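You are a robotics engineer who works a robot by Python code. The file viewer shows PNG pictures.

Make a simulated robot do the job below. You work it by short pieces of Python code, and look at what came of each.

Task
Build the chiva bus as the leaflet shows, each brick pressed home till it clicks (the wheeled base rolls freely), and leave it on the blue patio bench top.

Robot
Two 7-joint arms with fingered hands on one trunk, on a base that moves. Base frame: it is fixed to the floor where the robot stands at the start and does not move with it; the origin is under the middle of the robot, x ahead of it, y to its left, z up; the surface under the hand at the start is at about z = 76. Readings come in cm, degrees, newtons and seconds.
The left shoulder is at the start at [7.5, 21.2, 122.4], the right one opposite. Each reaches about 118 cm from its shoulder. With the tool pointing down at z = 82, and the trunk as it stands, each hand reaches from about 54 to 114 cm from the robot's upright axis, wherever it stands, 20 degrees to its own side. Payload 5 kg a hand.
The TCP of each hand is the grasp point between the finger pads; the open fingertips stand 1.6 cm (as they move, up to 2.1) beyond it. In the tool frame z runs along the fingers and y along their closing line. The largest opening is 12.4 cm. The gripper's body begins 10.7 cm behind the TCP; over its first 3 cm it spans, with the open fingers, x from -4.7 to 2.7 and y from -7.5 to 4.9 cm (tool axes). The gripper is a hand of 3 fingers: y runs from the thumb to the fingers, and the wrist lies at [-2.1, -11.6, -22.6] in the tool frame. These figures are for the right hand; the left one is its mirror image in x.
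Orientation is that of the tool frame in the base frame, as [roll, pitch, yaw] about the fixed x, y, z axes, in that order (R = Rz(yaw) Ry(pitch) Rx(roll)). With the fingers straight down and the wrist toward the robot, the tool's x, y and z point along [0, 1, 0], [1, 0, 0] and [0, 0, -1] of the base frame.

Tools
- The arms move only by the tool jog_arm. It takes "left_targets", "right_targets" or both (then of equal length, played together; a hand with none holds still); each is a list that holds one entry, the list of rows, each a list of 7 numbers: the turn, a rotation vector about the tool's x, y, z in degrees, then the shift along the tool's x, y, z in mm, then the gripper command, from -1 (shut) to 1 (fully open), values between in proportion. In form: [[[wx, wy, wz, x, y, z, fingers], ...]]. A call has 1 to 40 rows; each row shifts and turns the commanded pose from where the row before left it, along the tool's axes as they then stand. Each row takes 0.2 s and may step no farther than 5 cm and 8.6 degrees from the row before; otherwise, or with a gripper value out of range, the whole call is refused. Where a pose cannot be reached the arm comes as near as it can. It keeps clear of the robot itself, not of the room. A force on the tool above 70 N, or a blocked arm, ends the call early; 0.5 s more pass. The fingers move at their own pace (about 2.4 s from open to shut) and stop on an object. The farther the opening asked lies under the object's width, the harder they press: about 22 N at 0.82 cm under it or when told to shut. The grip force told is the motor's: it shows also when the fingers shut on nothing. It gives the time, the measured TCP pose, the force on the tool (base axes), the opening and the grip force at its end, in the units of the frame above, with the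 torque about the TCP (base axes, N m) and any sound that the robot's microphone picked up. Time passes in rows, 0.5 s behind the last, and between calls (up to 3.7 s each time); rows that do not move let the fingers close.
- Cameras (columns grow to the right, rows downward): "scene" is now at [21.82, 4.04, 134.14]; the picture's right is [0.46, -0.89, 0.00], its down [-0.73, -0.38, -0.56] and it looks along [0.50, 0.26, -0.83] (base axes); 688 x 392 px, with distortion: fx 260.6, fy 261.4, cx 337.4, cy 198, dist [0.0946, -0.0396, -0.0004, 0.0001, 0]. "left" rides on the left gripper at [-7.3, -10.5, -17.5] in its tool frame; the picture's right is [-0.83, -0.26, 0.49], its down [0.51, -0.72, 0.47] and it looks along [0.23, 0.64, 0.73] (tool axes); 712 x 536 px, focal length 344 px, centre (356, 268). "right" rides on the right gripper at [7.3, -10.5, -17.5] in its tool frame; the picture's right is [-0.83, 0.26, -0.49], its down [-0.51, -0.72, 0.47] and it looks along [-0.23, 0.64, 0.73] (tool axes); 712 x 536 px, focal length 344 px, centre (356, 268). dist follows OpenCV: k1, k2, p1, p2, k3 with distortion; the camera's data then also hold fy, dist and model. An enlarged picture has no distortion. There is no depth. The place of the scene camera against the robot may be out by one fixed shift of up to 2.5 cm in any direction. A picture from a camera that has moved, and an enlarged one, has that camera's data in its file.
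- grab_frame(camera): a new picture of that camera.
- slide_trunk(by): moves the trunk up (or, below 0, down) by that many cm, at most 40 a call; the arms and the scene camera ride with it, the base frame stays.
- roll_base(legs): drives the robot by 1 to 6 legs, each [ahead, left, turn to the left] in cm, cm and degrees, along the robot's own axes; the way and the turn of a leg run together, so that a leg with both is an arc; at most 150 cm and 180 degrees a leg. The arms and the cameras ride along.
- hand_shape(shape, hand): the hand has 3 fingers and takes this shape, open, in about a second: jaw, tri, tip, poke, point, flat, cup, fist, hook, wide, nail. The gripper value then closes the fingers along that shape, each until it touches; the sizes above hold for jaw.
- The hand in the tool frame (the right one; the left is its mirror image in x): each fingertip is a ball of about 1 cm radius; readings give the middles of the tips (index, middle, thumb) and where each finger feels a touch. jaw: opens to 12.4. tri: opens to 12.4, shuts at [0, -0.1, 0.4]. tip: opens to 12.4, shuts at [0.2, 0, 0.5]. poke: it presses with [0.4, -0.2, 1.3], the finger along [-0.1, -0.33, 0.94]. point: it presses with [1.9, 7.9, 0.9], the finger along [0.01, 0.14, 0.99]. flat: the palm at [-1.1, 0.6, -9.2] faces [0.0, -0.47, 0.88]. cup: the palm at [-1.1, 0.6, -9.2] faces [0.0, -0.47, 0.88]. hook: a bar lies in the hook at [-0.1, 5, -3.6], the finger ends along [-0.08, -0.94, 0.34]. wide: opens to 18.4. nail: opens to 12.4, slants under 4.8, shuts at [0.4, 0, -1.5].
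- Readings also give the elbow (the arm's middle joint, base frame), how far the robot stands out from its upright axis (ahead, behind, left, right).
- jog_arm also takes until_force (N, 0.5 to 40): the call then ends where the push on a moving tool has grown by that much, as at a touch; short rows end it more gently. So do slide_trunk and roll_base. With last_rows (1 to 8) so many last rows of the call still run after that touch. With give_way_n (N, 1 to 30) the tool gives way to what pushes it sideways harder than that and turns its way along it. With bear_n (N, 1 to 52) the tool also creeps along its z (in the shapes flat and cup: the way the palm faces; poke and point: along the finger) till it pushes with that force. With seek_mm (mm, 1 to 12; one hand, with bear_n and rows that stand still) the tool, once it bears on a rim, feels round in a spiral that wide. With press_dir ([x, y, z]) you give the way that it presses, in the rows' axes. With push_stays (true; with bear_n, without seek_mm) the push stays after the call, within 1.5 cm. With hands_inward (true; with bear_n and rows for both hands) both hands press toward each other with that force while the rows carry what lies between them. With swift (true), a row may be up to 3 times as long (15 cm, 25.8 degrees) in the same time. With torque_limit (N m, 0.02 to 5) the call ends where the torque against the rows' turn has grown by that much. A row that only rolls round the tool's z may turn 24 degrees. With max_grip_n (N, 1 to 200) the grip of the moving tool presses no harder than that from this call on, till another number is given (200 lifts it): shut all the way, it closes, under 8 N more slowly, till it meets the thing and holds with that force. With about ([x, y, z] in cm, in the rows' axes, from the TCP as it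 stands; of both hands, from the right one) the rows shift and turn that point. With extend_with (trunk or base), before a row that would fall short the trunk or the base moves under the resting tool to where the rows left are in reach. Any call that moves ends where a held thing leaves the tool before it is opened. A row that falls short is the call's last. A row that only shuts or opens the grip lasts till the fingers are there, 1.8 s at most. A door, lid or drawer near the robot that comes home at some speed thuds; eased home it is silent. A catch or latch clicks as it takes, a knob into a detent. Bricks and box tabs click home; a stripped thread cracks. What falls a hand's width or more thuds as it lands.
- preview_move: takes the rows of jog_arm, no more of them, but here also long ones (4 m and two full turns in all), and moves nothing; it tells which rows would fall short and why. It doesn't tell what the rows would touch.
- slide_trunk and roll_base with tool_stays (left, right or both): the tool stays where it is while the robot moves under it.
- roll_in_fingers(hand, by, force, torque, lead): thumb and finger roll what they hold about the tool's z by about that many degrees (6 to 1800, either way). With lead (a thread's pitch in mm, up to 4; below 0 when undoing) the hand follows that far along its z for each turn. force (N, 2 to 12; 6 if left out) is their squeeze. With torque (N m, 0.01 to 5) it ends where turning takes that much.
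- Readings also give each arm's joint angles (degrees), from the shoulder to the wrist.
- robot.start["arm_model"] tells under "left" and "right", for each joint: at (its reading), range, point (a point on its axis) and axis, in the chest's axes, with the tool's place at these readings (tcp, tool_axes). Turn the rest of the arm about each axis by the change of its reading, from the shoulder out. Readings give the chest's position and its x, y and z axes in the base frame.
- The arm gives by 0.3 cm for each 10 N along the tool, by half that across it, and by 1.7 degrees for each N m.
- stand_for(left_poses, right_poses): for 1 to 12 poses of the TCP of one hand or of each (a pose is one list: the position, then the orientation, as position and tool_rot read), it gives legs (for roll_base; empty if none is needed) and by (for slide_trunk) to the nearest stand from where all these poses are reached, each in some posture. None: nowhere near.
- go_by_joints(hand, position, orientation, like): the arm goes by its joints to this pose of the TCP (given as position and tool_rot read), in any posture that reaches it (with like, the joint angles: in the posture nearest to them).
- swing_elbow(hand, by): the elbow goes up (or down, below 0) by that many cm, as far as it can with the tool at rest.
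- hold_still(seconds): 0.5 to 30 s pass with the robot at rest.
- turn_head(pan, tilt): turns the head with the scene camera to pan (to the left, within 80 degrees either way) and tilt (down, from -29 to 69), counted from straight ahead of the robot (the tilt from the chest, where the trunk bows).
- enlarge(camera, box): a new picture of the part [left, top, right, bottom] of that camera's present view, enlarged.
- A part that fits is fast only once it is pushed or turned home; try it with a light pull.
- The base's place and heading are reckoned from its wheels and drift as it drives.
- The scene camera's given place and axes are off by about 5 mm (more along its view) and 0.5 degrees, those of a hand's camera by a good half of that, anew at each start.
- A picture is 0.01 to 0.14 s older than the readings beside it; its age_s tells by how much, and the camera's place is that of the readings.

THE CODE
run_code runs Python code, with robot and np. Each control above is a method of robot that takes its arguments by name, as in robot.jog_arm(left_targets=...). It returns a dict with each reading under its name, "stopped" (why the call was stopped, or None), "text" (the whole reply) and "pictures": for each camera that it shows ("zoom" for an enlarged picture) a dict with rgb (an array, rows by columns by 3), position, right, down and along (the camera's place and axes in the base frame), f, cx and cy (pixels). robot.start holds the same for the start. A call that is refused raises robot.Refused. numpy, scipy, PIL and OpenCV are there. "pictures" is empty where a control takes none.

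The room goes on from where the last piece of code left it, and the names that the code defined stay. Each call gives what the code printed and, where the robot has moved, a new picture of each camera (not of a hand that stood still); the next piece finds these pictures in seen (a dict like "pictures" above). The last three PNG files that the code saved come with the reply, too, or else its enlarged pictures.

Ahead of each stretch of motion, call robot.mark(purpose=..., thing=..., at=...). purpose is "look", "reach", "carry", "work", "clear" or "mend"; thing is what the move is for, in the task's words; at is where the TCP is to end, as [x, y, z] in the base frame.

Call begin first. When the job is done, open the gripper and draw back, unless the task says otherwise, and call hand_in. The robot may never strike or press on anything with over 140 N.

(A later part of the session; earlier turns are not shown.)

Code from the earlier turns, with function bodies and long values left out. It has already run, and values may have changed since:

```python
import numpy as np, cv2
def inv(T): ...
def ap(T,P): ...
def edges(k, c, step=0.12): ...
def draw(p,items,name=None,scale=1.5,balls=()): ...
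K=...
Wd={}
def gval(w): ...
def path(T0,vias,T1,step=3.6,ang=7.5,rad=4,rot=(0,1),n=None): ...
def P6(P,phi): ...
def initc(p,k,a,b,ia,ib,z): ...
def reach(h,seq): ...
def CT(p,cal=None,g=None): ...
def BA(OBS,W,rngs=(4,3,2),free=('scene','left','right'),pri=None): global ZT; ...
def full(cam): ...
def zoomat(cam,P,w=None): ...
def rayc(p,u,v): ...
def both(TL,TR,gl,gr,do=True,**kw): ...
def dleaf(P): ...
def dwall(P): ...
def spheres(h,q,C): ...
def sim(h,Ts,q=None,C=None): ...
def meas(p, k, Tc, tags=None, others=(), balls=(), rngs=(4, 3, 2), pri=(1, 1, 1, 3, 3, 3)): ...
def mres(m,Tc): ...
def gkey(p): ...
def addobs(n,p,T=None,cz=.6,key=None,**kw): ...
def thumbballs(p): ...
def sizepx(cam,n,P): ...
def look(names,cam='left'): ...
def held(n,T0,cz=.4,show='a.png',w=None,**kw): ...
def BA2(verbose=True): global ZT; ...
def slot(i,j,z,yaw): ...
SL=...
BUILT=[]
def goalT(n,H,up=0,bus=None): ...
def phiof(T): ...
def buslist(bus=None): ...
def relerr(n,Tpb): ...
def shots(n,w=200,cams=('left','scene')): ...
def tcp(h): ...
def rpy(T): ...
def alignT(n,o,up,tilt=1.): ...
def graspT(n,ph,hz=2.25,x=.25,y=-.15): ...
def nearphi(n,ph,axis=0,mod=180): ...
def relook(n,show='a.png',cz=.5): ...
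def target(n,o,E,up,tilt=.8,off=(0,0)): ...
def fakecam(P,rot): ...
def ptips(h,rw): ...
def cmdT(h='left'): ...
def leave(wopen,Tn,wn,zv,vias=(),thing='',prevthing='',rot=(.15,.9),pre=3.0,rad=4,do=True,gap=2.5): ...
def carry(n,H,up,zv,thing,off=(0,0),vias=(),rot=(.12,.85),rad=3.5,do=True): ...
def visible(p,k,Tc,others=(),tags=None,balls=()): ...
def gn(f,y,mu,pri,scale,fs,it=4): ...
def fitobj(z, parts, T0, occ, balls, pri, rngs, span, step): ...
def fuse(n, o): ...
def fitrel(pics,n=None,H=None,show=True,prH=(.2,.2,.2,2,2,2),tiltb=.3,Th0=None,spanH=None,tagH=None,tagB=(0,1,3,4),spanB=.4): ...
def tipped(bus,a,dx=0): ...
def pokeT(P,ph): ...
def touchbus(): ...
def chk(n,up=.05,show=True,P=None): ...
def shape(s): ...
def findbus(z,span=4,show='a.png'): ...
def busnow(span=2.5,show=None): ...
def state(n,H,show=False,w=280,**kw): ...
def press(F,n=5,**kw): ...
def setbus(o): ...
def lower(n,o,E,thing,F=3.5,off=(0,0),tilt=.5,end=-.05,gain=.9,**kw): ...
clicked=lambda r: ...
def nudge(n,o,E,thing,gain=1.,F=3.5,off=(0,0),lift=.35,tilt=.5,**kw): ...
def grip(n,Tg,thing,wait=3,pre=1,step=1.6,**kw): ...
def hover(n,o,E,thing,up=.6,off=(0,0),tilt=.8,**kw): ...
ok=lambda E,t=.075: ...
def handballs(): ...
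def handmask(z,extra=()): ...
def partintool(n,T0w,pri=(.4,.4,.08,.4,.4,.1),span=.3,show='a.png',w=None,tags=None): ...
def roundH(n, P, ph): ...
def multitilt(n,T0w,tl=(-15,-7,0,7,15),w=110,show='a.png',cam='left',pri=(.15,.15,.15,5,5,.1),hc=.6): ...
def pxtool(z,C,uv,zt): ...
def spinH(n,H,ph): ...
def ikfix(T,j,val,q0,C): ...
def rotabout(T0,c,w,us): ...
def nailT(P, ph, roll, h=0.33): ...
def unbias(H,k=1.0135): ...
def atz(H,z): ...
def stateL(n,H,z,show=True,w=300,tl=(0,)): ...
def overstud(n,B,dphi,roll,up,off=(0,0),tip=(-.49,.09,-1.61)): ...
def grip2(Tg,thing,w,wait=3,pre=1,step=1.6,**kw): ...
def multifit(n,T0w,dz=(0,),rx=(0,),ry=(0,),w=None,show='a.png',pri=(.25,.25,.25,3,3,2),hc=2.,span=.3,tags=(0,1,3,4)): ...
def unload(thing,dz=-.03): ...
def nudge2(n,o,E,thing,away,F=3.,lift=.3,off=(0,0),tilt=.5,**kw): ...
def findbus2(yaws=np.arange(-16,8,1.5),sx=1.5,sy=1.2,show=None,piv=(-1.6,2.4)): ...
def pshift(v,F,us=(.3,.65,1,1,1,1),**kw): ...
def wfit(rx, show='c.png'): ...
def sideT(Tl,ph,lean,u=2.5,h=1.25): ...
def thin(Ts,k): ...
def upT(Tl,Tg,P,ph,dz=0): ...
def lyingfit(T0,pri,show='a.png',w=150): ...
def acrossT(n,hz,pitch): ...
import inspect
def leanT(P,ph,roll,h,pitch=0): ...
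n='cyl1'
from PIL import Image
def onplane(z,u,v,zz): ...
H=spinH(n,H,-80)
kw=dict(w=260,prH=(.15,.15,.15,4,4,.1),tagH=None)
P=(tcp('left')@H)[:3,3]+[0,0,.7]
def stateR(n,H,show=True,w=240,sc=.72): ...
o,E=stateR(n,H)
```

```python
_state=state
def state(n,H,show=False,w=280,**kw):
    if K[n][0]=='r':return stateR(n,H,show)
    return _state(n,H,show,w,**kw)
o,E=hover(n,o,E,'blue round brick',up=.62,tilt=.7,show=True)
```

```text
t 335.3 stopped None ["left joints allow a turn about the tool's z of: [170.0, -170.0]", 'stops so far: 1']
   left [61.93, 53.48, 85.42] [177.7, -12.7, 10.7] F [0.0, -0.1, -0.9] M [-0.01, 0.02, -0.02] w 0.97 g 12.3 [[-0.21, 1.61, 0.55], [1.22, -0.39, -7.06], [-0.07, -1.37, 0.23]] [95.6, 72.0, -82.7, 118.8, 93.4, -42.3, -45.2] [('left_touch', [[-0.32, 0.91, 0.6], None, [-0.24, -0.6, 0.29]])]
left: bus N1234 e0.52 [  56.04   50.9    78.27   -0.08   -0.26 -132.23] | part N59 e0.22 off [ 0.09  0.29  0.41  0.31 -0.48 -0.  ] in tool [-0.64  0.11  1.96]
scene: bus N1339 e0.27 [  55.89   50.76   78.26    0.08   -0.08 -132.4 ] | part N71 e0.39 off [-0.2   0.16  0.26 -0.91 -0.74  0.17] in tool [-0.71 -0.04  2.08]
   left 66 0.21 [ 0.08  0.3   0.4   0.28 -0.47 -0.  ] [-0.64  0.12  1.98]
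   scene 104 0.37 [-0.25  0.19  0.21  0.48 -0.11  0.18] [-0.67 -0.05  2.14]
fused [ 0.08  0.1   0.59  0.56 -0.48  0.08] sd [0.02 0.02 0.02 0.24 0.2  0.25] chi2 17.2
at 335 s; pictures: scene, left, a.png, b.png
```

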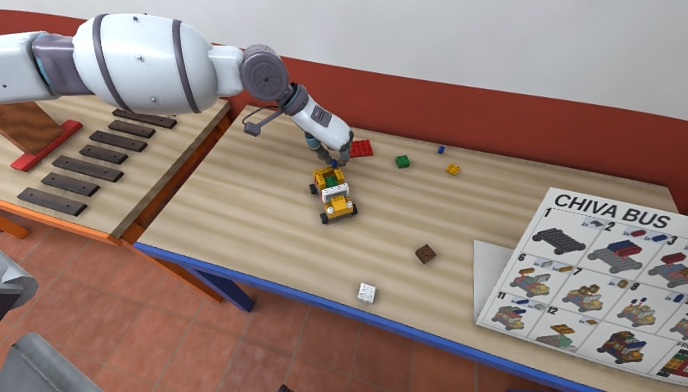

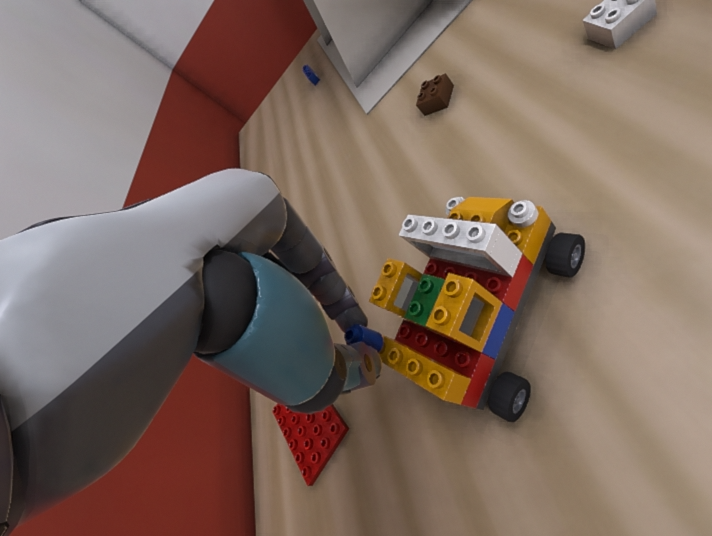

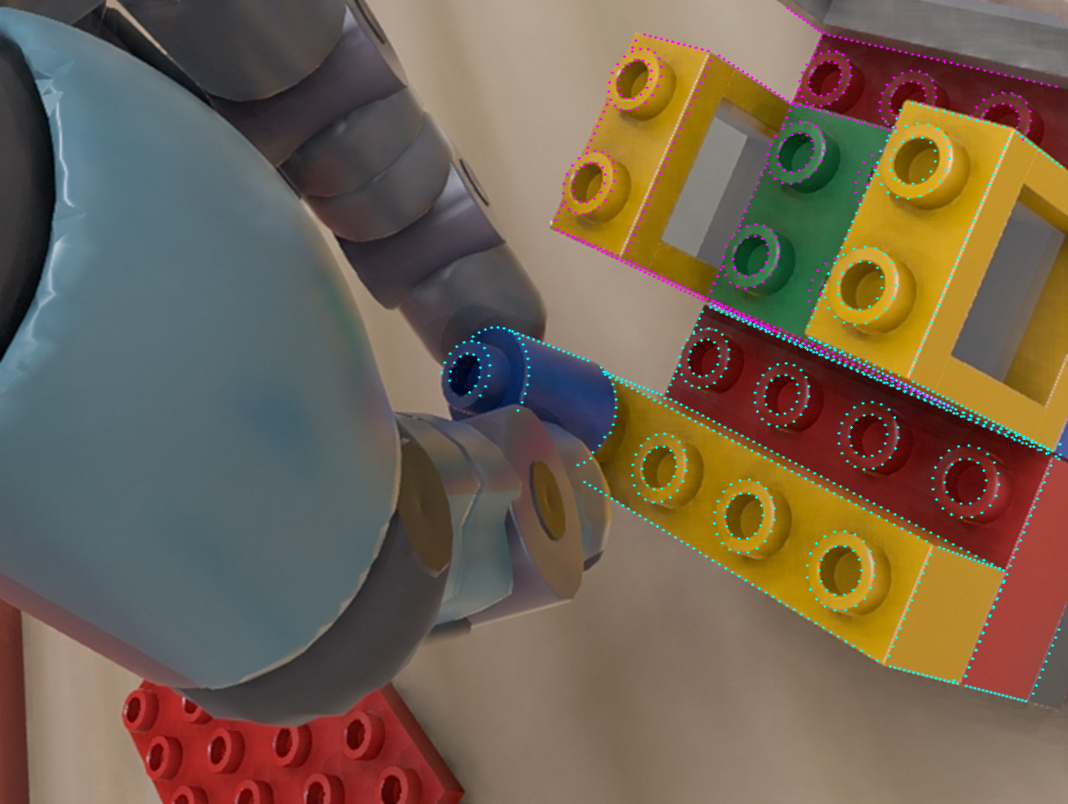

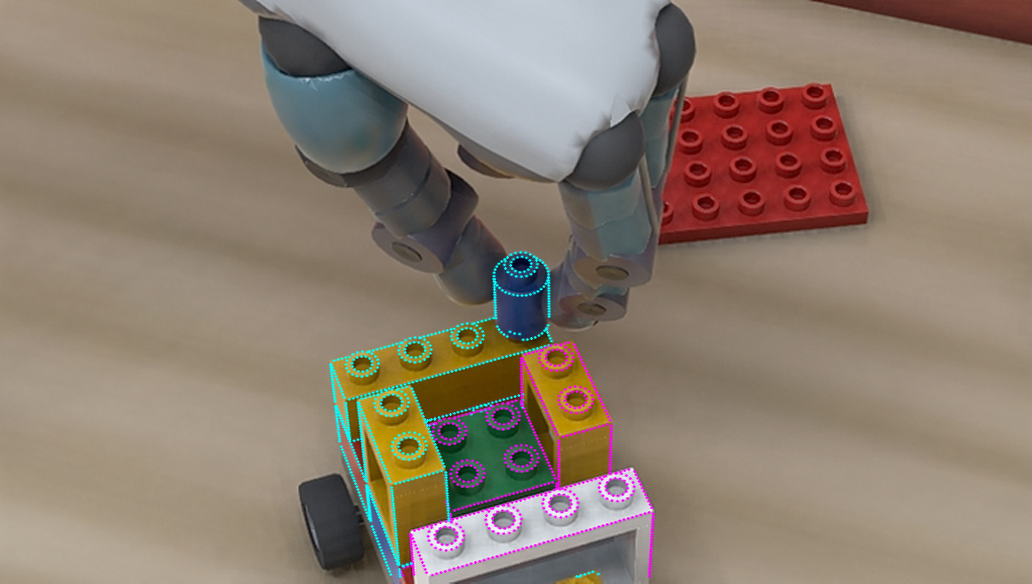

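```python
for w in(300,340):
    o,E=stateR(n,o[0]['H'],False,w)
```

```text
left: bus N1609 e0.41 [  56.07   50.89   78.26    0.22   -0.11 -132.23] | part N54 e0.34 off [ 0.07  0.48  0.15 -2.61 -0.87 -0.01] in tool [-0.57  0.25  2.23]
scene: bus N1342 e0.28 [  55.89   50.76   78.26    0.08   -0.09 -132.4 ] | part N67 e0.55 off [-0.33  0.19  0.08 -2.21 -2.04  0.19] in tool [-0.63 -0.1   2.28]
   left 70 0.22 [ 0.08  0.28  0.4  -0.04 -0.63  0.01] [-0.65  0.11  1.95]
   scene 105 0.36 [-0.23  0.18  0.22  0.4  -0.16  0.18] [-0.68 -0.04  2.12]
fused [ 0.08  0.1   0.58  0.41 -0.54  0.08] sd [0.02 0.02 0.02 0.26 0.22 0.25] chi2 11.5
left: bus N1924 e0.42 [  56.06   50.88   78.26    0.24   -0.11 -132.23] | part N52 e0.43 off [ 0.07  0.47  0.17 -2.61 -1.02 -0.01] in tool [-0.58  0.24  2.21]
scene: bus N1341 e0.27 [  55.89   50.76   78.26    0.08   -0.08 -132.4 ] | part N68 e0.49 off [-0.33  0.19  0.08 -2.03 -1.97  0.18] in tool [-0.63 -0.1   2.28]
   left 64 0.45 [ 0.07  0.51  0.15 -1.2  -1.13  0.  ] [-0.56  0.28  2.23]
   scene 102 0.39 [-0.41  0.24 -0.01  0.05 -1.21  0.18] [-0.56 -0.11  2.39]
fused [ 0.09  0.09  0.59 -0.01 -0.91  0.08] sd [0.02 0.02 0.02 0.3  0.24 0.25] chi2 29.0
at 335 s; pictures: 1401_zoom.png, 1402_zoom.png, 1403_zoom.png
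```

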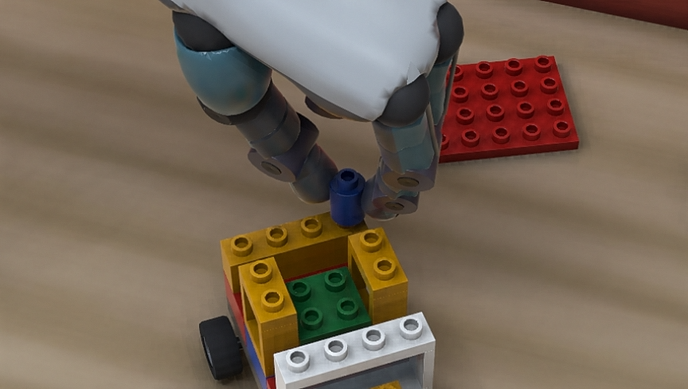

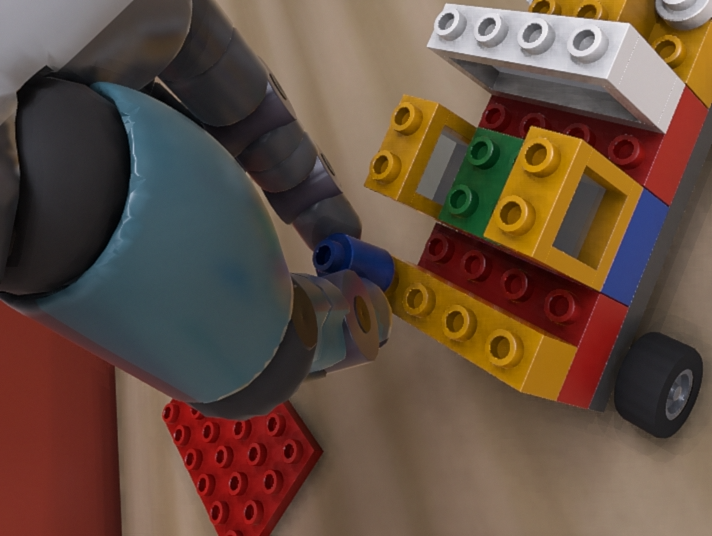

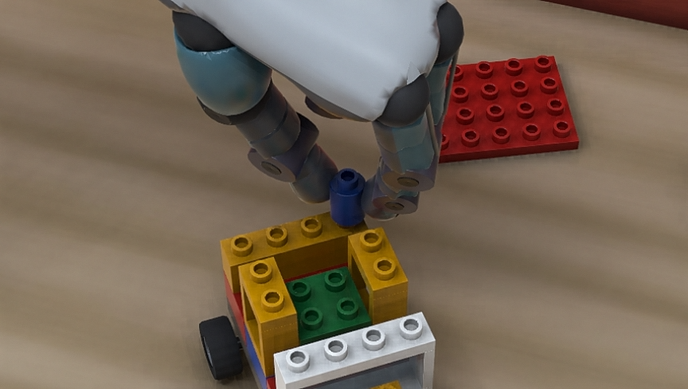

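```python
o,E=stateR(n,H,False,280)
o,E=lower(n,o,E,'blue round brick',F=2.5,tilt=.3,gain=.85,show=True)
```

```text
left: bus N1473 e0.44 [  56.06   50.89   78.25    0.21   -0.12 -132.24] | part N53 e0.35 off [ 0.07  0.5   0.14 -2.4  -0.8   0.01] in tool [-0.57  0.26  2.25]
scene: bus N1340 e0.27 [  55.89   50.76   78.26    0.08   -0.08 -132.4 ] | part N67 e0.53 off [-0.36  0.2   0.05 -2.24 -2.05  0.19] in tool [-0.61 -0.11  2.32]
   left 65 0.37 [ 0.07  0.53  0.12 -1.57 -0.93  0.01] [-0.55  0.29  2.28]
   scene 106 0.62 [-0.21  0.21  0.02 -0.78 -5.7   0.24] [-0.73 -0.02  2.32]
fused [ 0.09  0.09  0.6  -0.14 -1.02  0.11] sd [0.02 0.02 0.02 0.3  0.22 0.25] chi2 83.9
Traceback (most recent call last):
  File "code192", line 2, in <module>
    o,E=lower(n,o,E,'blue round brick',F=2.5,tilt=.3,gain=.85,show=True)
        ~~~~~^^^^^^^^^^^^^^^^^^^^^^^^^^^^^^^^^^^^^^^^^^^^^^^^^^^^^^^^^^^
  File "code76", line 9, in lower
    assert o[0]['chi']<60 and abs(E[0])<.3 and abs(E[1])<.3 and max(abs(E[3:5]))<6,'doubtful fit'
           ^^^^^^^^^^^^^^^^^^^^^^^^^^^^^^^^^^^^^^^^^^^^^^^^^^^^^^^^^^^^^^^^^^^^^^^
AssertionError: doubtful fit
at 335 s; pictures: 1404_zoom.png, 1405_zoom.png
```

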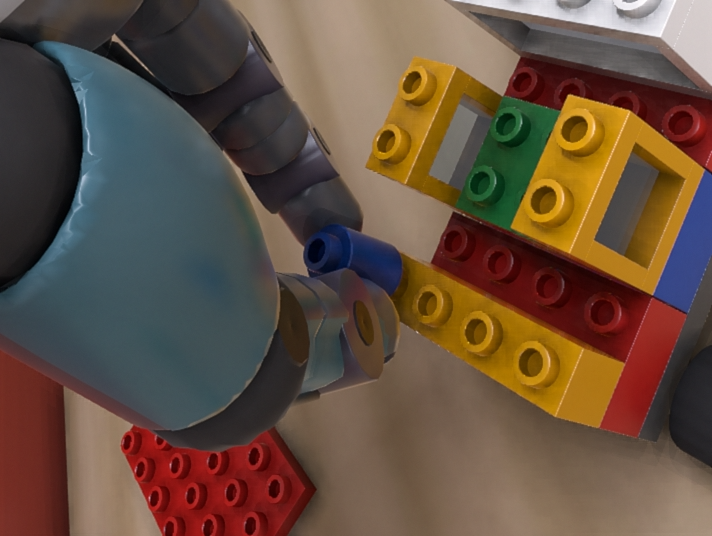

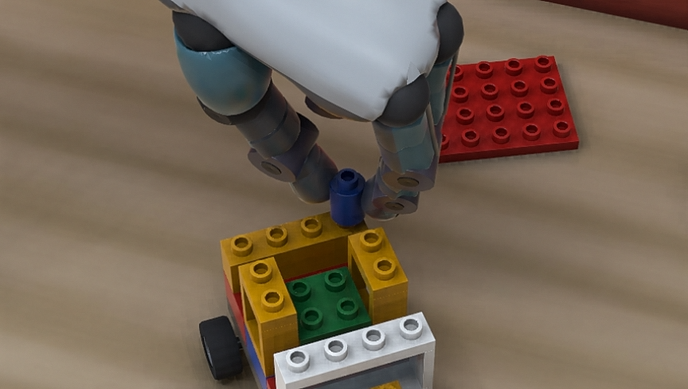

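```python
H=o[0]['H'].copy();H[:3,:3]=tcp('left')[:3,:3].T@(Wd['bus']@SL[n])[:3,:3];H[:3,3]=[-.65,.11,1.95]
o,E=stateR(n,H,False,280)
assert o[0]['chi']<25
o,E=lower(n,o,E,'blue round brick',F=2.5,tilt=.3,gain=.85,show=True)
```

```text
left: bus N1473 e0.44 [  56.06   50.89   78.25    0.2    -0.12 -132.24] | part N53 e0.31 off [ 0.06  0.51  0.13 -2.27 -0.79 -0.17] in tool [-0.56  0.27  2.27]
scene: bus N1341 e0.27 [  55.89   50.76   78.26    0.08   -0.09 -132.4 ] | part N44 e0.43 off [-0.36  0.2   0.05 -2.9  -2.15  0.01] in tool [-0.61 -0.11  2.32]
   left 68 0.22 [ 0.08  0.31  0.37 -0.21 -0.45 -0.17] [-0.64  0.12  2.  ]
   scene 104 0.37 [-0.29  0.19  0.16  0.12 -0.39 -0.01] [-0.65 -0.07  2.19]
fused [ 0.08  0.09  0.59  0.19 -0.37 -0.1 ] sd [0.02 0.02 0.02 0.26 0.21 0.25] chi2 12.6
t 336.9 stopped stopped in row 5 (left hand): the force on the tool changed by as much as was asked; the commanded pose now lies on the row's line, as far along as the tool got ["left joints allow a turn about the tool's z of: [170.0, -170.0]", 'stops so far: 1', "stopped in row 5 (left hand): the force on the tool changed by as much as was asked; the commanded pose now lies on the row's line, as far along as the tool got"]
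   left [61.84, 53.53, 85.28] [177.7, -12.7, 10.7] F [0.0, -0.6, 0.9] M [-0.02, -0.04, 0.0] w 0.97 g 11.5 [[-0.21, 1.61, 0.55], [1.22, -0.39, -7.06], [-0.07, -1.37, 0.23]] [95.3, 72.1, -82.7, 118.7, 93.4, -42.1, -45.4] [('left_touch', [[-0.23, 0.91, 0.51], None, [-0.29, -0.57, 0.32]])]
left: bus N1232 e0.48 [  56.07   50.73   78.26    0.17    0.04 -132.31] | part N56 e0.25 off [ 0.03  0.18  0.2  -0.06 -0.28 -0.15] in tool [-0.63  0.11  1.96]
scene: bus N1331 e0.28 [  55.88   50.76   78.26    0.08   -0.08 -132.38] | part N66 e0.32 off [-0.16  0.03  0.19  0.02 -0.34 -0.08] in tool [-0.74 -0.19  1.95]
   left 70 0.25 [ 0.03  0.2   0.18 -0.1  -0.31 -0.15] [-0.62  0.12  1.99]
   scene 112 0.39 [-0.21  0.04  0.13  0.35 -0.12 -0.08] [-0.7  -0.21  2.02]
fused [ 0.05 -0.03  0.43  0.39 -0.21 -0.12] sd [0.01 0.02 0.02 0.24 0.2  0.25] chi2 14.9
at 337 s; pictures: scene, a.png, b.png
```

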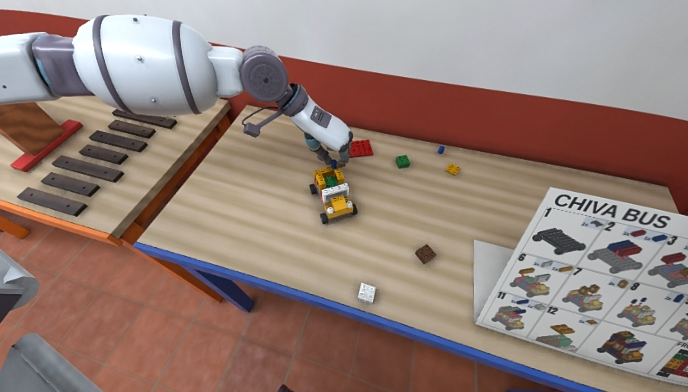

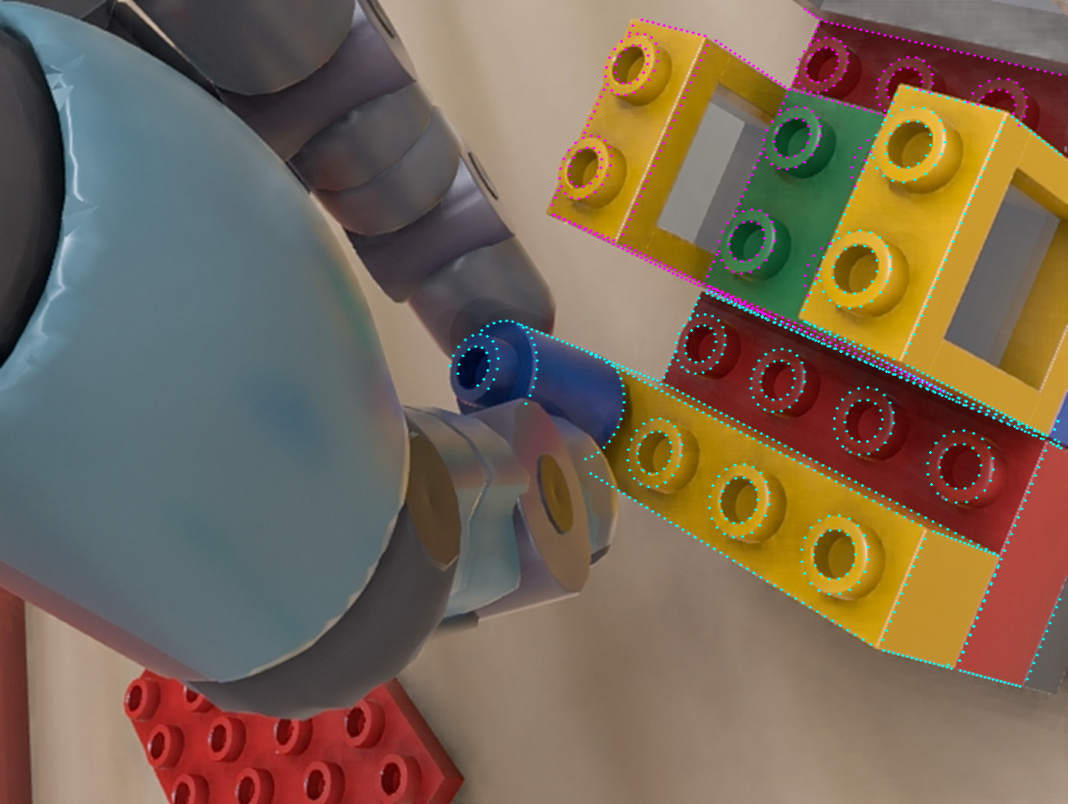

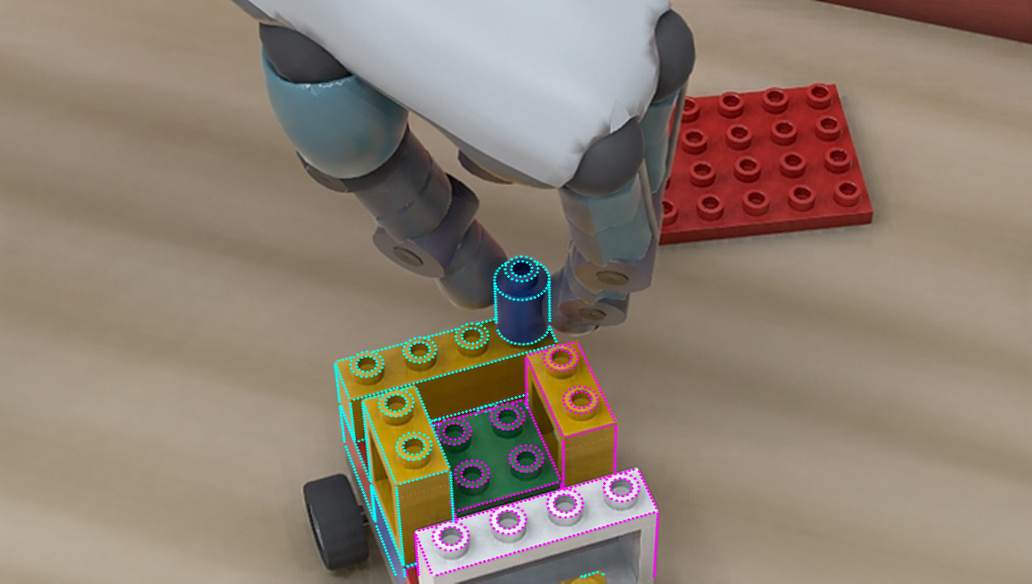

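```python
robot.mark(purpose='work',thing='blue round brick',at=[float(a) for a in tcp('left')[:3,3]-[0,0,.4]])
r=press(7,5);print(clicked(r),r.get('left_mean force'))
o,E=stateR(n,o[0]['H'],True,280)
```

```text
t 338.2 stopped None ["left joints allow a turn about the tool's z of: [170.0, -170.0]", 'stops so far: 1']
   left [61.79, 53.59, 84.73] [177.7, -12.6, 10.7] F [0.1, -0.1, 3.9] M [-0.03, 0.0, 0.02] w 1.07 g 12.0 [[-0.36, 1.53, 0.49], [1.22, -0.39, -7.06], [0.14, -1.39, 0.26]] [94.9, 71.9, -82.8, 118.5, 93.2, -41.8, -45.7] [('left_touch', [[-0.26, 0.84, 0.51], None, [-0.12, -0.61, 0.29]])]
False [-0.5, 0.19, 3.09]
left: bus N1446 e0.46 [  56.12   50.9    78.24    0.15   -0.08 -132.03] | part N62 e0.35 off [-0.03  0.31 -0.21 -0.93 -0.82 -0.45] in tool [-0.53  0.13  1.96]
scene: bus N1335 e0.27 [  55.86   50.77   78.26    0.09   -0.07 -132.11] | part N42 e0.46 off [-0.25  0.06 -0.46 -4.89 -7.15 -0.35] in tool [-0.82 -0.12  2.12]
   left 63 0.31 [-0.01  0.09 -0.06 -2.28 -0.9  -0.45] [-0.64 -0.03  1.77]
   scene 90 0.58 [-0.23  0.04 -0.34 -3.74 -4.21 -0.32] [-0.83 -0.11  2.  ]
fused [-0.01 -0.02  0.04 -2.59 -1.01 -0.44] sd [0.02 0.02 0.02 0.34 0.23 0.25] chi2 19.8
at 338 s; pictures: scene, left, a.png, b.png
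```

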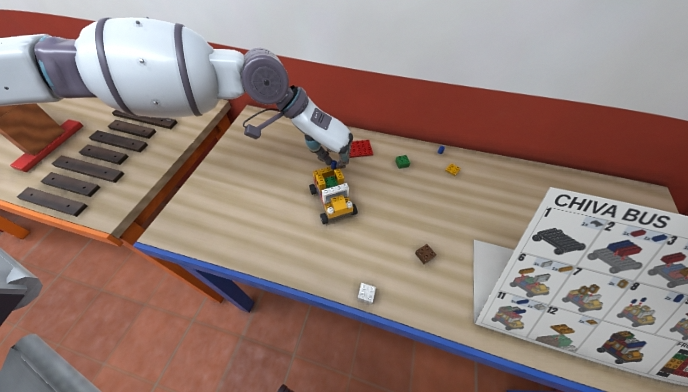

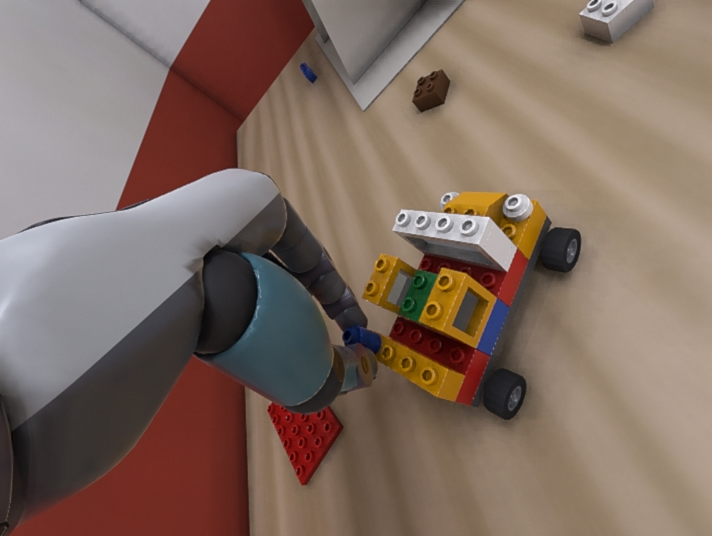

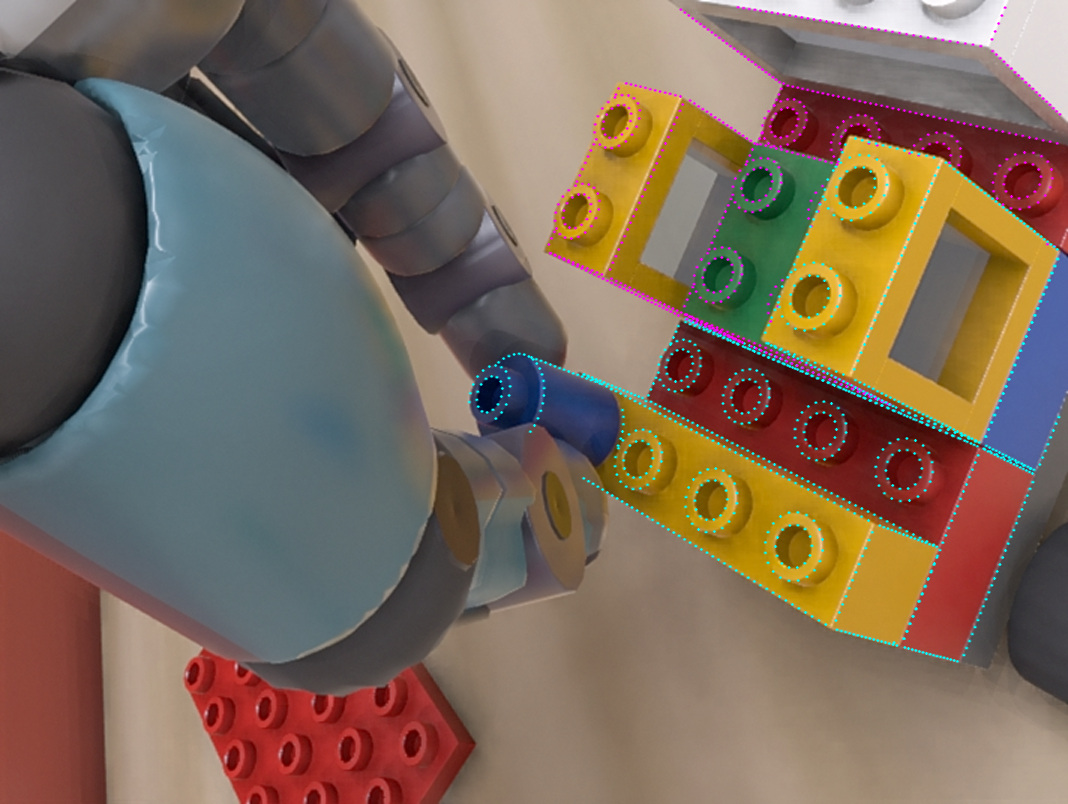

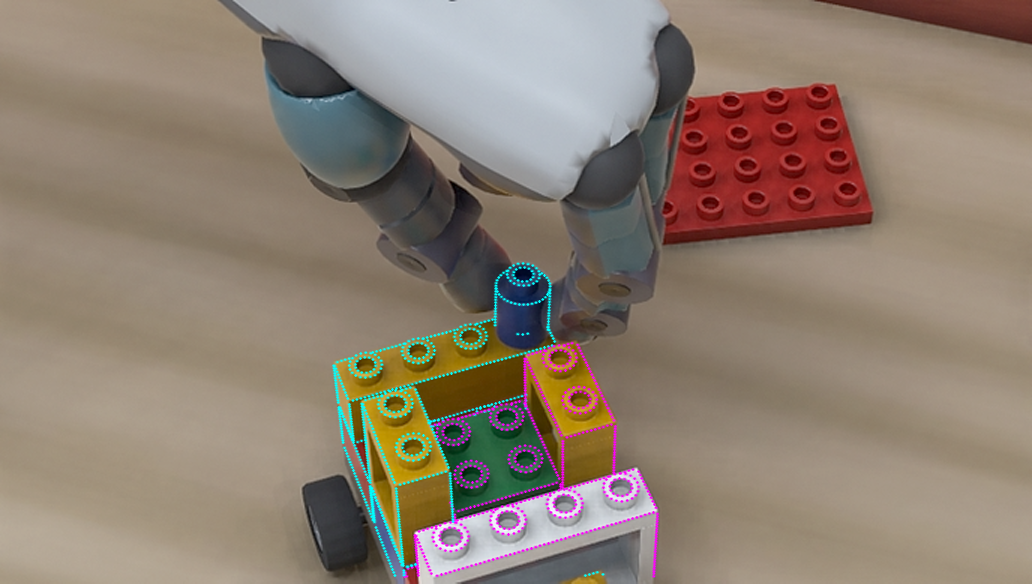

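```python
def stateR(n,H,show=True,w=280,sc=.72):
    o=fitrel(shots(n,w),n,H,tagH=None,show=False,prH=(.15,.15,.15,4,4,.1));Bf,Bt=handballs()
    for d,nm in zip(o,('a.png','b.png')):
        z=d['z'];Ci=inv(CT(z));Tt=Ci@tcp('left');L=z['cam']=='left';Tb=d['mb']['Tc']
        bl=[(ap(Tt,c),r*sc) for c,r in Bt] if L else []
        occ=[(K[a],Tb@SL[a]) for a in BUILT if a.startswith('ywin')]
        m=fitobj(z,[(K[n],np.eye(4),None)],Tt@H,occ,bl,(.2,.2,.2,4,4,.1),(4,3,2,2),.12 if L else .36,.02 if L else .04);d['mh']=m;d['part']=CT(z)@m['Tc']
        if L:H=inv(Tt)@m['Tc'];d['H']=H
        print('  ',z['cam'],m['N'],round(m['e'],2),relerr(n,inv(Tb)@m['Tc']),(inv(Tt)@m['Tc'])[:3,3])
        if show:draw(z,[(K[n],m['Tc'])],nm,balls=bl)
    return o,fuse(n,o)
o,E=stateR(n,o[0]['H'],True,240)
```

```text
left: bus N1207 e0.54 [  56.1    50.92   78.25   -0.1    -0.18 -131.99] | part N58 e0.25 off [ 0.02 -0.07  0.06 -3.31 -1.36 -0.5 ] in tool [-0.74 -0.14  1.63]
scene: bus N1332 e0.28 [  55.86   50.77   78.26    0.09   -0.07 -132.12] | part N65 e0.33 off [-0.19  0.05 -0.11 -2.74 -1.57 -0.36] in tool [-0.8  -0.07  1.76]
   left 78 0.39 [-0.02  0.32 -0.2  -0.51 -0.86 -0.49] [-0.53  0.13  1.96]
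   scene 109 0.37 [-0.43  0.12 -0.38 -1.73 -0.18 -0.37] [-0.63 -0.16  2.08]
fused [-0.01  0.03  0.08 -0.67 -0.74 -0.44] sd [0.01 0.02 0.02 0.23 0.21 0.25] chi2 42.3
at 338 s; pictures: a.png, b.png
```

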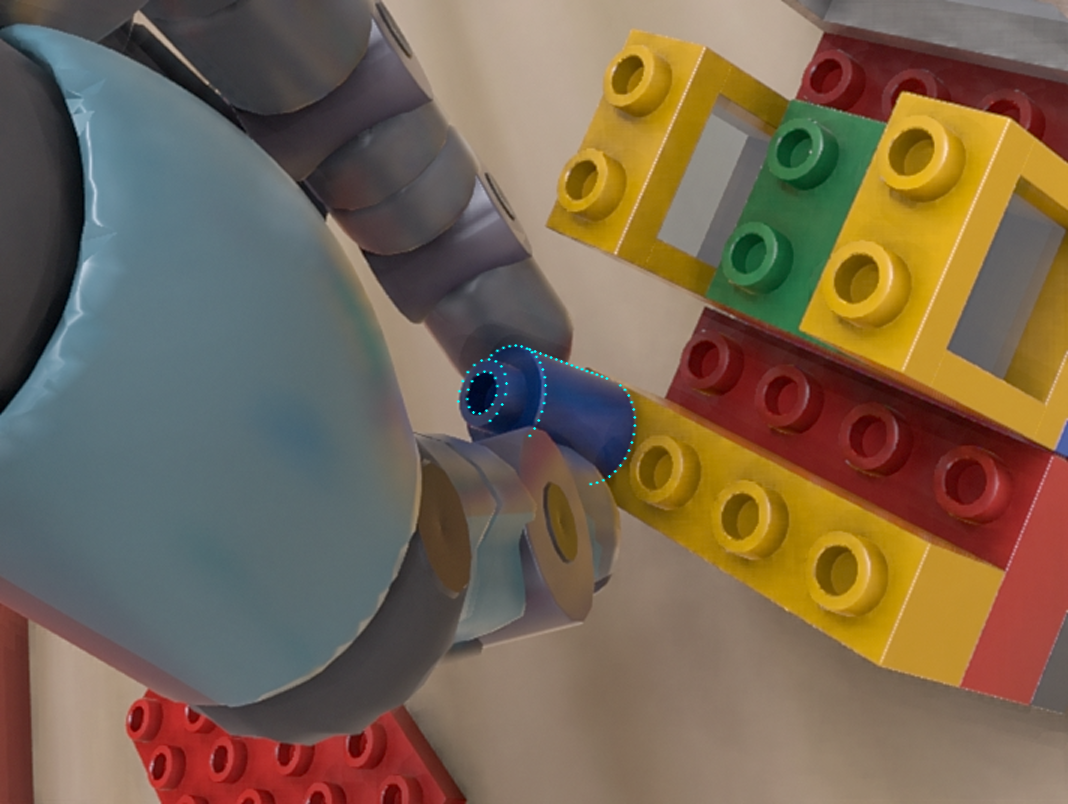

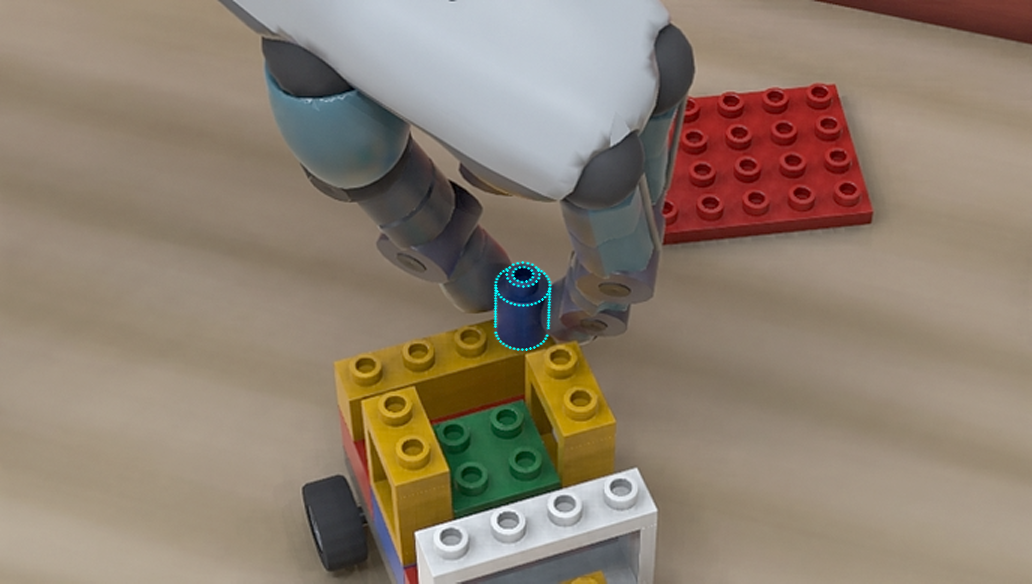

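```python
setbus(o)
r=pshift([.02,-.04],7)
o,E=stateR(n,o[0]['H'],True,280)
```

```text
t 339.6 stopped None ["left joints allow a turn about the tool's z of: [170.0, -170.0]", 'heard: click', 'stops so far: 1']
   left [61.85, 53.58, 84.76] [177.7, -12.7, 10.7] F [1.2, 0.1, 6.1] M [-0.05, -0.01, 0.0] w 1.07 g 12.2 [[-0.36, 1.53, 0.49], [1.22, -0.39, -7.06], [0.14, -1.39, 0.26]] [94.7, 72.0, -82.7, 118.4, 93.3, -41.6, -45.9] [('left_touch', [[-0.32, 0.89, 0.6], None, [-0.13, -0.62, 0.27]])]
True [0.59, -0.56, 6.49]
left: bus N1438 e0.44 [  56.13   50.91   78.25    0.09   -0.04 -132.01] | part N54 e0.45 off [ 0.    0.51 -0.54 -2.38 -1.11 -0.47] in tool [-0.47  0.31  2.23]
scene: bus N1346 e0.27 [  55.87   50.78   78.26    0.09   -0.07 -132.12] | part N23 e0.23 off [ -0.28   0.29  -0.62 -14.36 -12.2   -0.24] in tool [-0.66  0.06  2.25]
   left 81 0.37 [-0.01  0.45 -0.41  0.28 -0.67 -0.45] [-0.47  0.26  2.09]
   scene 111 0.33 [-0.47  0.15 -0.5   0.29  1.47 -0.34] [-0.57 -0.16  2.13]
fused [ 0.01  0.04  0.01  0.75 -0.05 -0.4 ] sd [0.02 0.02 0.02 0.26 0.24 0.25] chi2 64.3
at 340 s; pictures: scene, a.png, b.png
```

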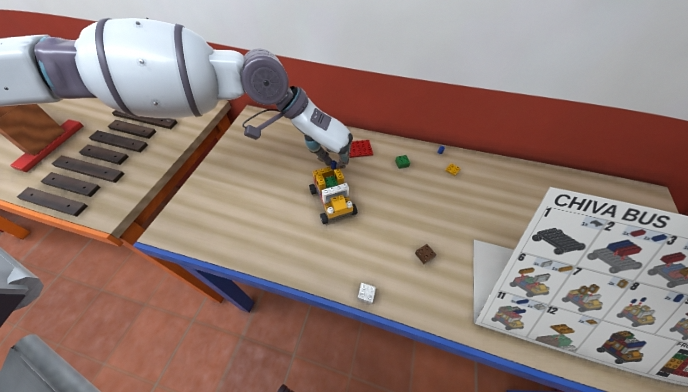

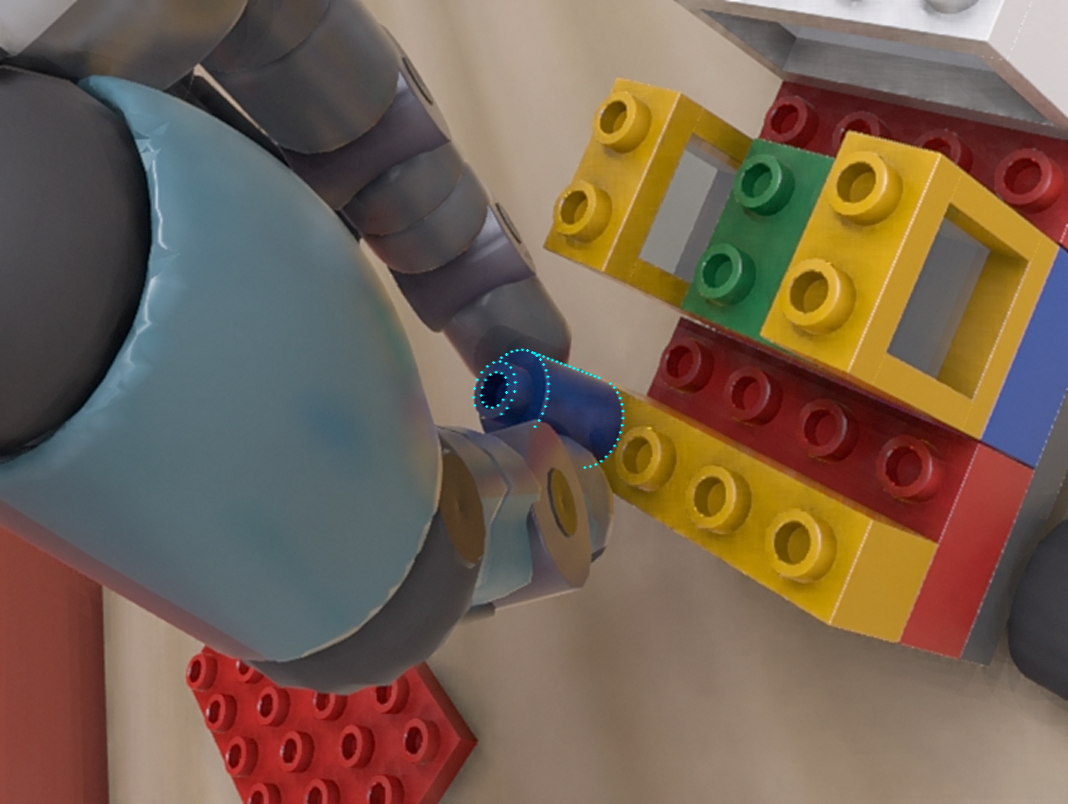

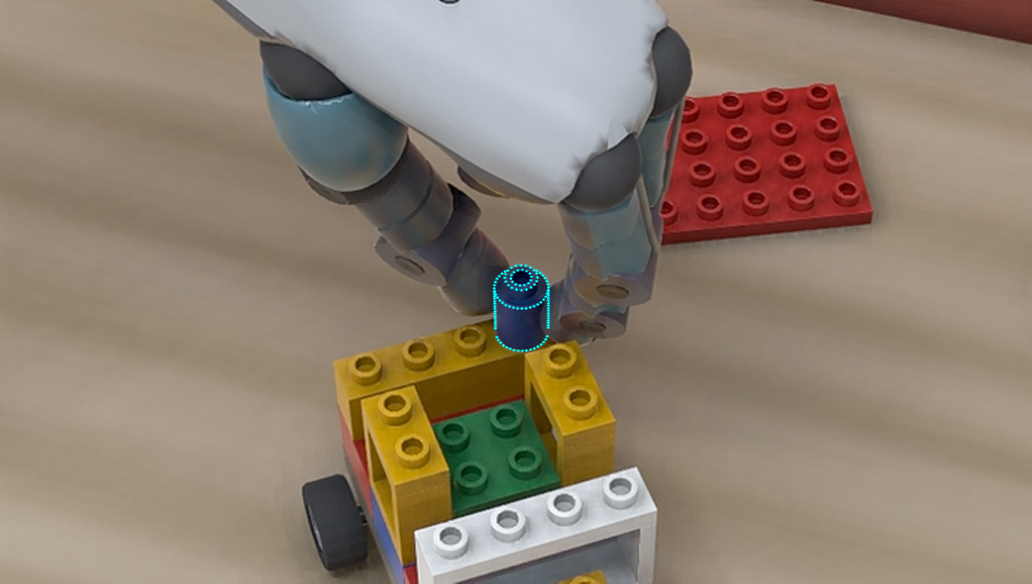

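```python
BUILT.append('cyl1');setbus(o)
def ray(z,u,v,s=1.5):
    d=np.array(z['along'])+np.array(z['right'])*(u/s-z['cx'])/z['f']+np.array(z['down'])*(v/s-z['cy'])/z['f'];return np.array(z['position']),d/np.linalg.norm(d)
def tri(a,b):
    A=np.zeros((3,3));bb=np.zeros(3)
    for p,d in(a,b):M=np.eye(3)-np.outer(d,d);A+=M;bb+=M@p
    X=np.linalg.solve(A,bb);return X,np.linalg.norm(np.cross(X-a[0],a[1]))
zl,zs=o[0]['z'],o[1]['z'];sh=(CT(zl)@o[0]['mb']['Tc'])[:3,3]-(CT(zs)@o[1]['mb']['Tc'])[:3,3]
def ray2(z,u,v,s=1.5):
    C=CT(z);d=C[:3,:3]@np.array([(u/s-z['cx'])/z['f'],(v/s-z['cy'])/z['f'],1]);return C[:3,3]+(sh if z['cam']=='scene' else 0),d/np.linalg.norm(d)
for nm,a,b in(('thumb disc',(562,500),(406,265)),('index disc',(507,222),(595,326)),('stud',(492,390),(521,276))):
    X,e=tri(ray2(zl,*a),ray2(zs,*b));print(nm,ap(inv(tcp('left')),X),e)
z=zoomat('scene',tcp('left')[:3,3],45);Image.fromarray((255*(z['rgb']/255.)**.6).astype(np.uint8)).resize((1376,778)).save('a.png')
```

```text
thumb disc [-1.25 -2.86 -2.02] 0.007951126839838393
index disc [-1.3   2.63 -0.91] 0.010926412319943974
stud [-0.1   0.04 -0.68] 0.00038358582392930915
at 340 s; pictures: a.png
```

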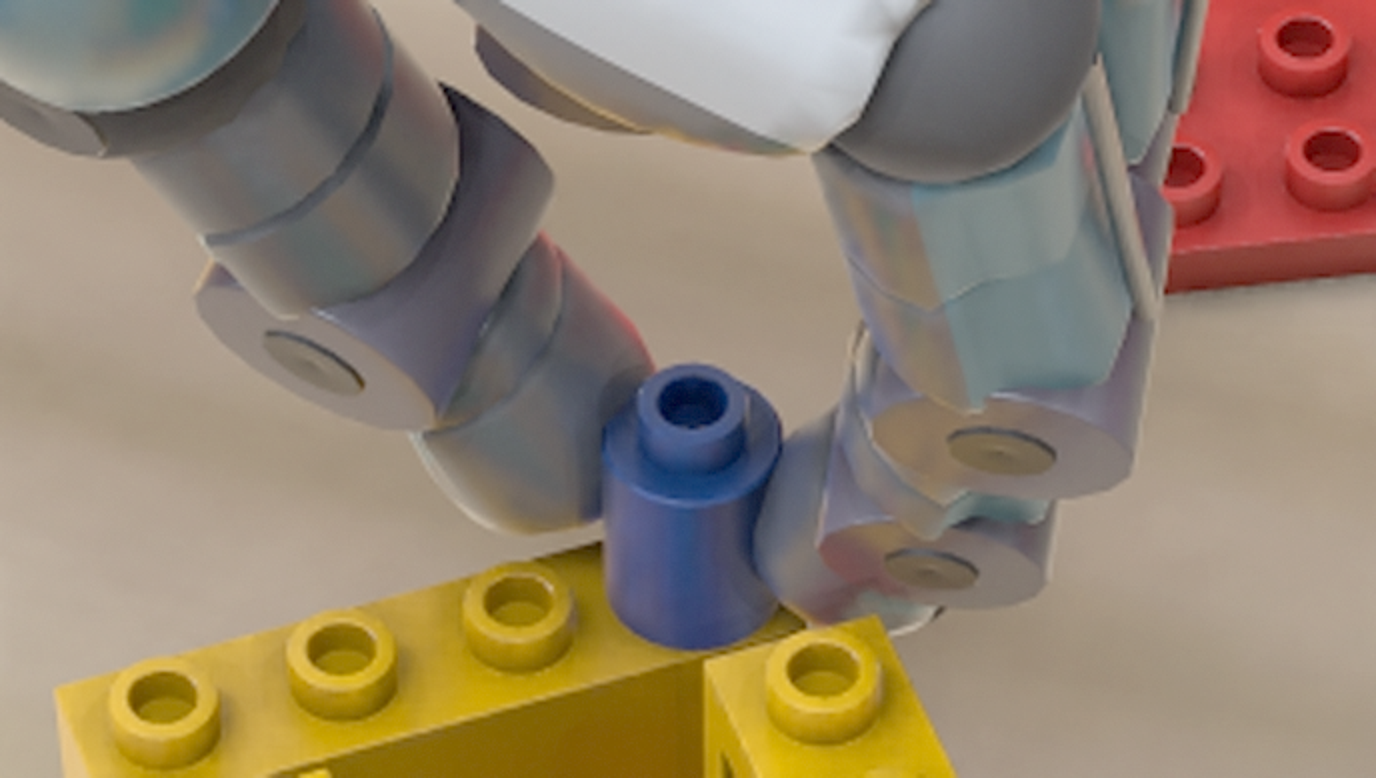

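```python
n='cyl2'
for ph,ro in((-70,13),(-60,13),(-50,13),(-60,15)):
    Tg=leanT(Wd[n][:3,3],ph,ro,1.58);print(ph,ro);sim('left',path(tcp('left'),[],Tg))
Ts=leave(2.0,leanT(Wd[n][:3,3],-62,14,1.58),3.0,89,do=False)
```

```text
-70 13
left leaf (25.1, 'cam', 11) wall (1.2, 'hand', 11) err 0.0 q [ 96.  28. -81.  77.  77. -45. -30.] elbow [ 48.62  70.11 106.12]
-60 13
left leaf (22.5, 'cam', 11) wall (1.1, 'hand', 11) err 0.0 q [ 96.  29. -81.  80.  65. -46. -12.] elbow [ 48.41  70.28 105.81]
-50 13
left leaf (20.1, 'cam', 11) wall (1.0, 'hand', 11) err 0.0 q [ 95.  28. -80.  82.  54. -49.   4.] elbow [ 48.27  69.97 105.1 ]
-60 15
left leaf (22.1, 'cam', 11) wall (1.3, 'hand', 11) err 0.0 q [ 95.  29. -81.  81.  62. -46. -10.] elbow [ 48.25  70.42 105.6 ]
  cmd-meas [-0.15  0.08 -0.39] [ 0.28 -0.11  0.09] 6
left leaf (21.6, 'cam', 12) wall (1.2, 'hand', 12) err 0.0 q [ 96.  29. -81.  80.  66. -45. -15.] elbow [ 48.37  70.38 105.83]
every row is in reach
left fingertips at the last pose, as now bent (base frame): [[88.2, 29.0, 77.5], [87.0, 30.4, 85.2], [87.1, 31.7, 77.7]]
at 340 s; pictures: scene
```

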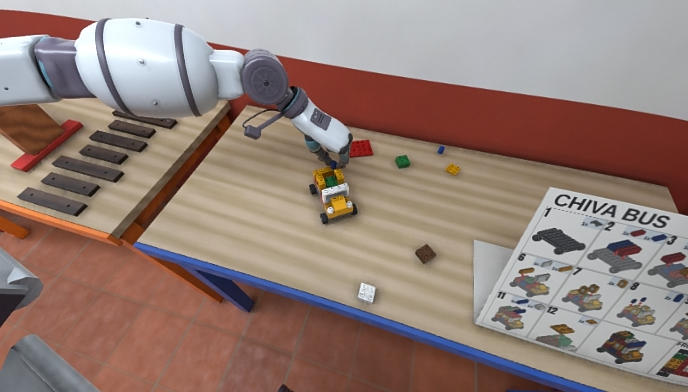

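```python
Tg=leanT(Wd[n][:3,3],-66,14,1.56,-2)
r=leave(1.9,Tg,3.0,89,thing='blue round brick',prevthing='blue round brick',pre=3.0)
dz=relook(n);print(dz);busnow(show='b.png');print(rpy(Wd['bus']))
```

```text
cmd-meas [-0.15  0.08 -0.39] [ 0.28 -0.11  0.09] 6
left leaf (23.1, 'cam', 12) wall (1.3, 'hand', 12) err 0.0 q [ 95.  29. -80.  79.  71. -43. -23.] elbow [ 47.96  70.89 105.48]
  release [-0.1, -0.2, 0.7] 1.79 []
t 344.8 stopped None ["left joints allow a turn about the tool's z of: [150.0, -190.0]", 'stops so far: 1']
   left [87.57, 30.45, 80.91] [178.0, -14.1, 24.0] F [1.0, -0.6, -0.3] M [-0.01, -0.01, -0.01] w 2.71 g 0.1 [[-0.11, 2.38, 0.5], [1.37, -0.47, -5.61], [-0.04, -2.53, 0.31]] [100.0, 30.8, -84.0, 81.1, 74.1, -42.9, -20.7] []
  elbow [48.76, 71.91, 108.56] err [0.13 0.03 0.26]
cyl2 118 0.43 moved [ 0.36 -0.09 -0.18] -0.02
-0.17730915421348925
[array([347.79,   0.1 ,   0.  ,   0.  ]), array([340.6,   0.1,   0. ,  -1.2])] [array([241.12,  -1.5 ,   0.  ,   0.  ])]
scene: bus N2301 e0.28 [  55.98   50.81   78.2     0.05   -0.03 -132.49]
bus [  55.99   50.82   78.13    0.      0.   -132.49]
[  55.99   50.82   78.13    0.      0.   -132.49]
at 345 s; pictures: scene, left, a.png
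```

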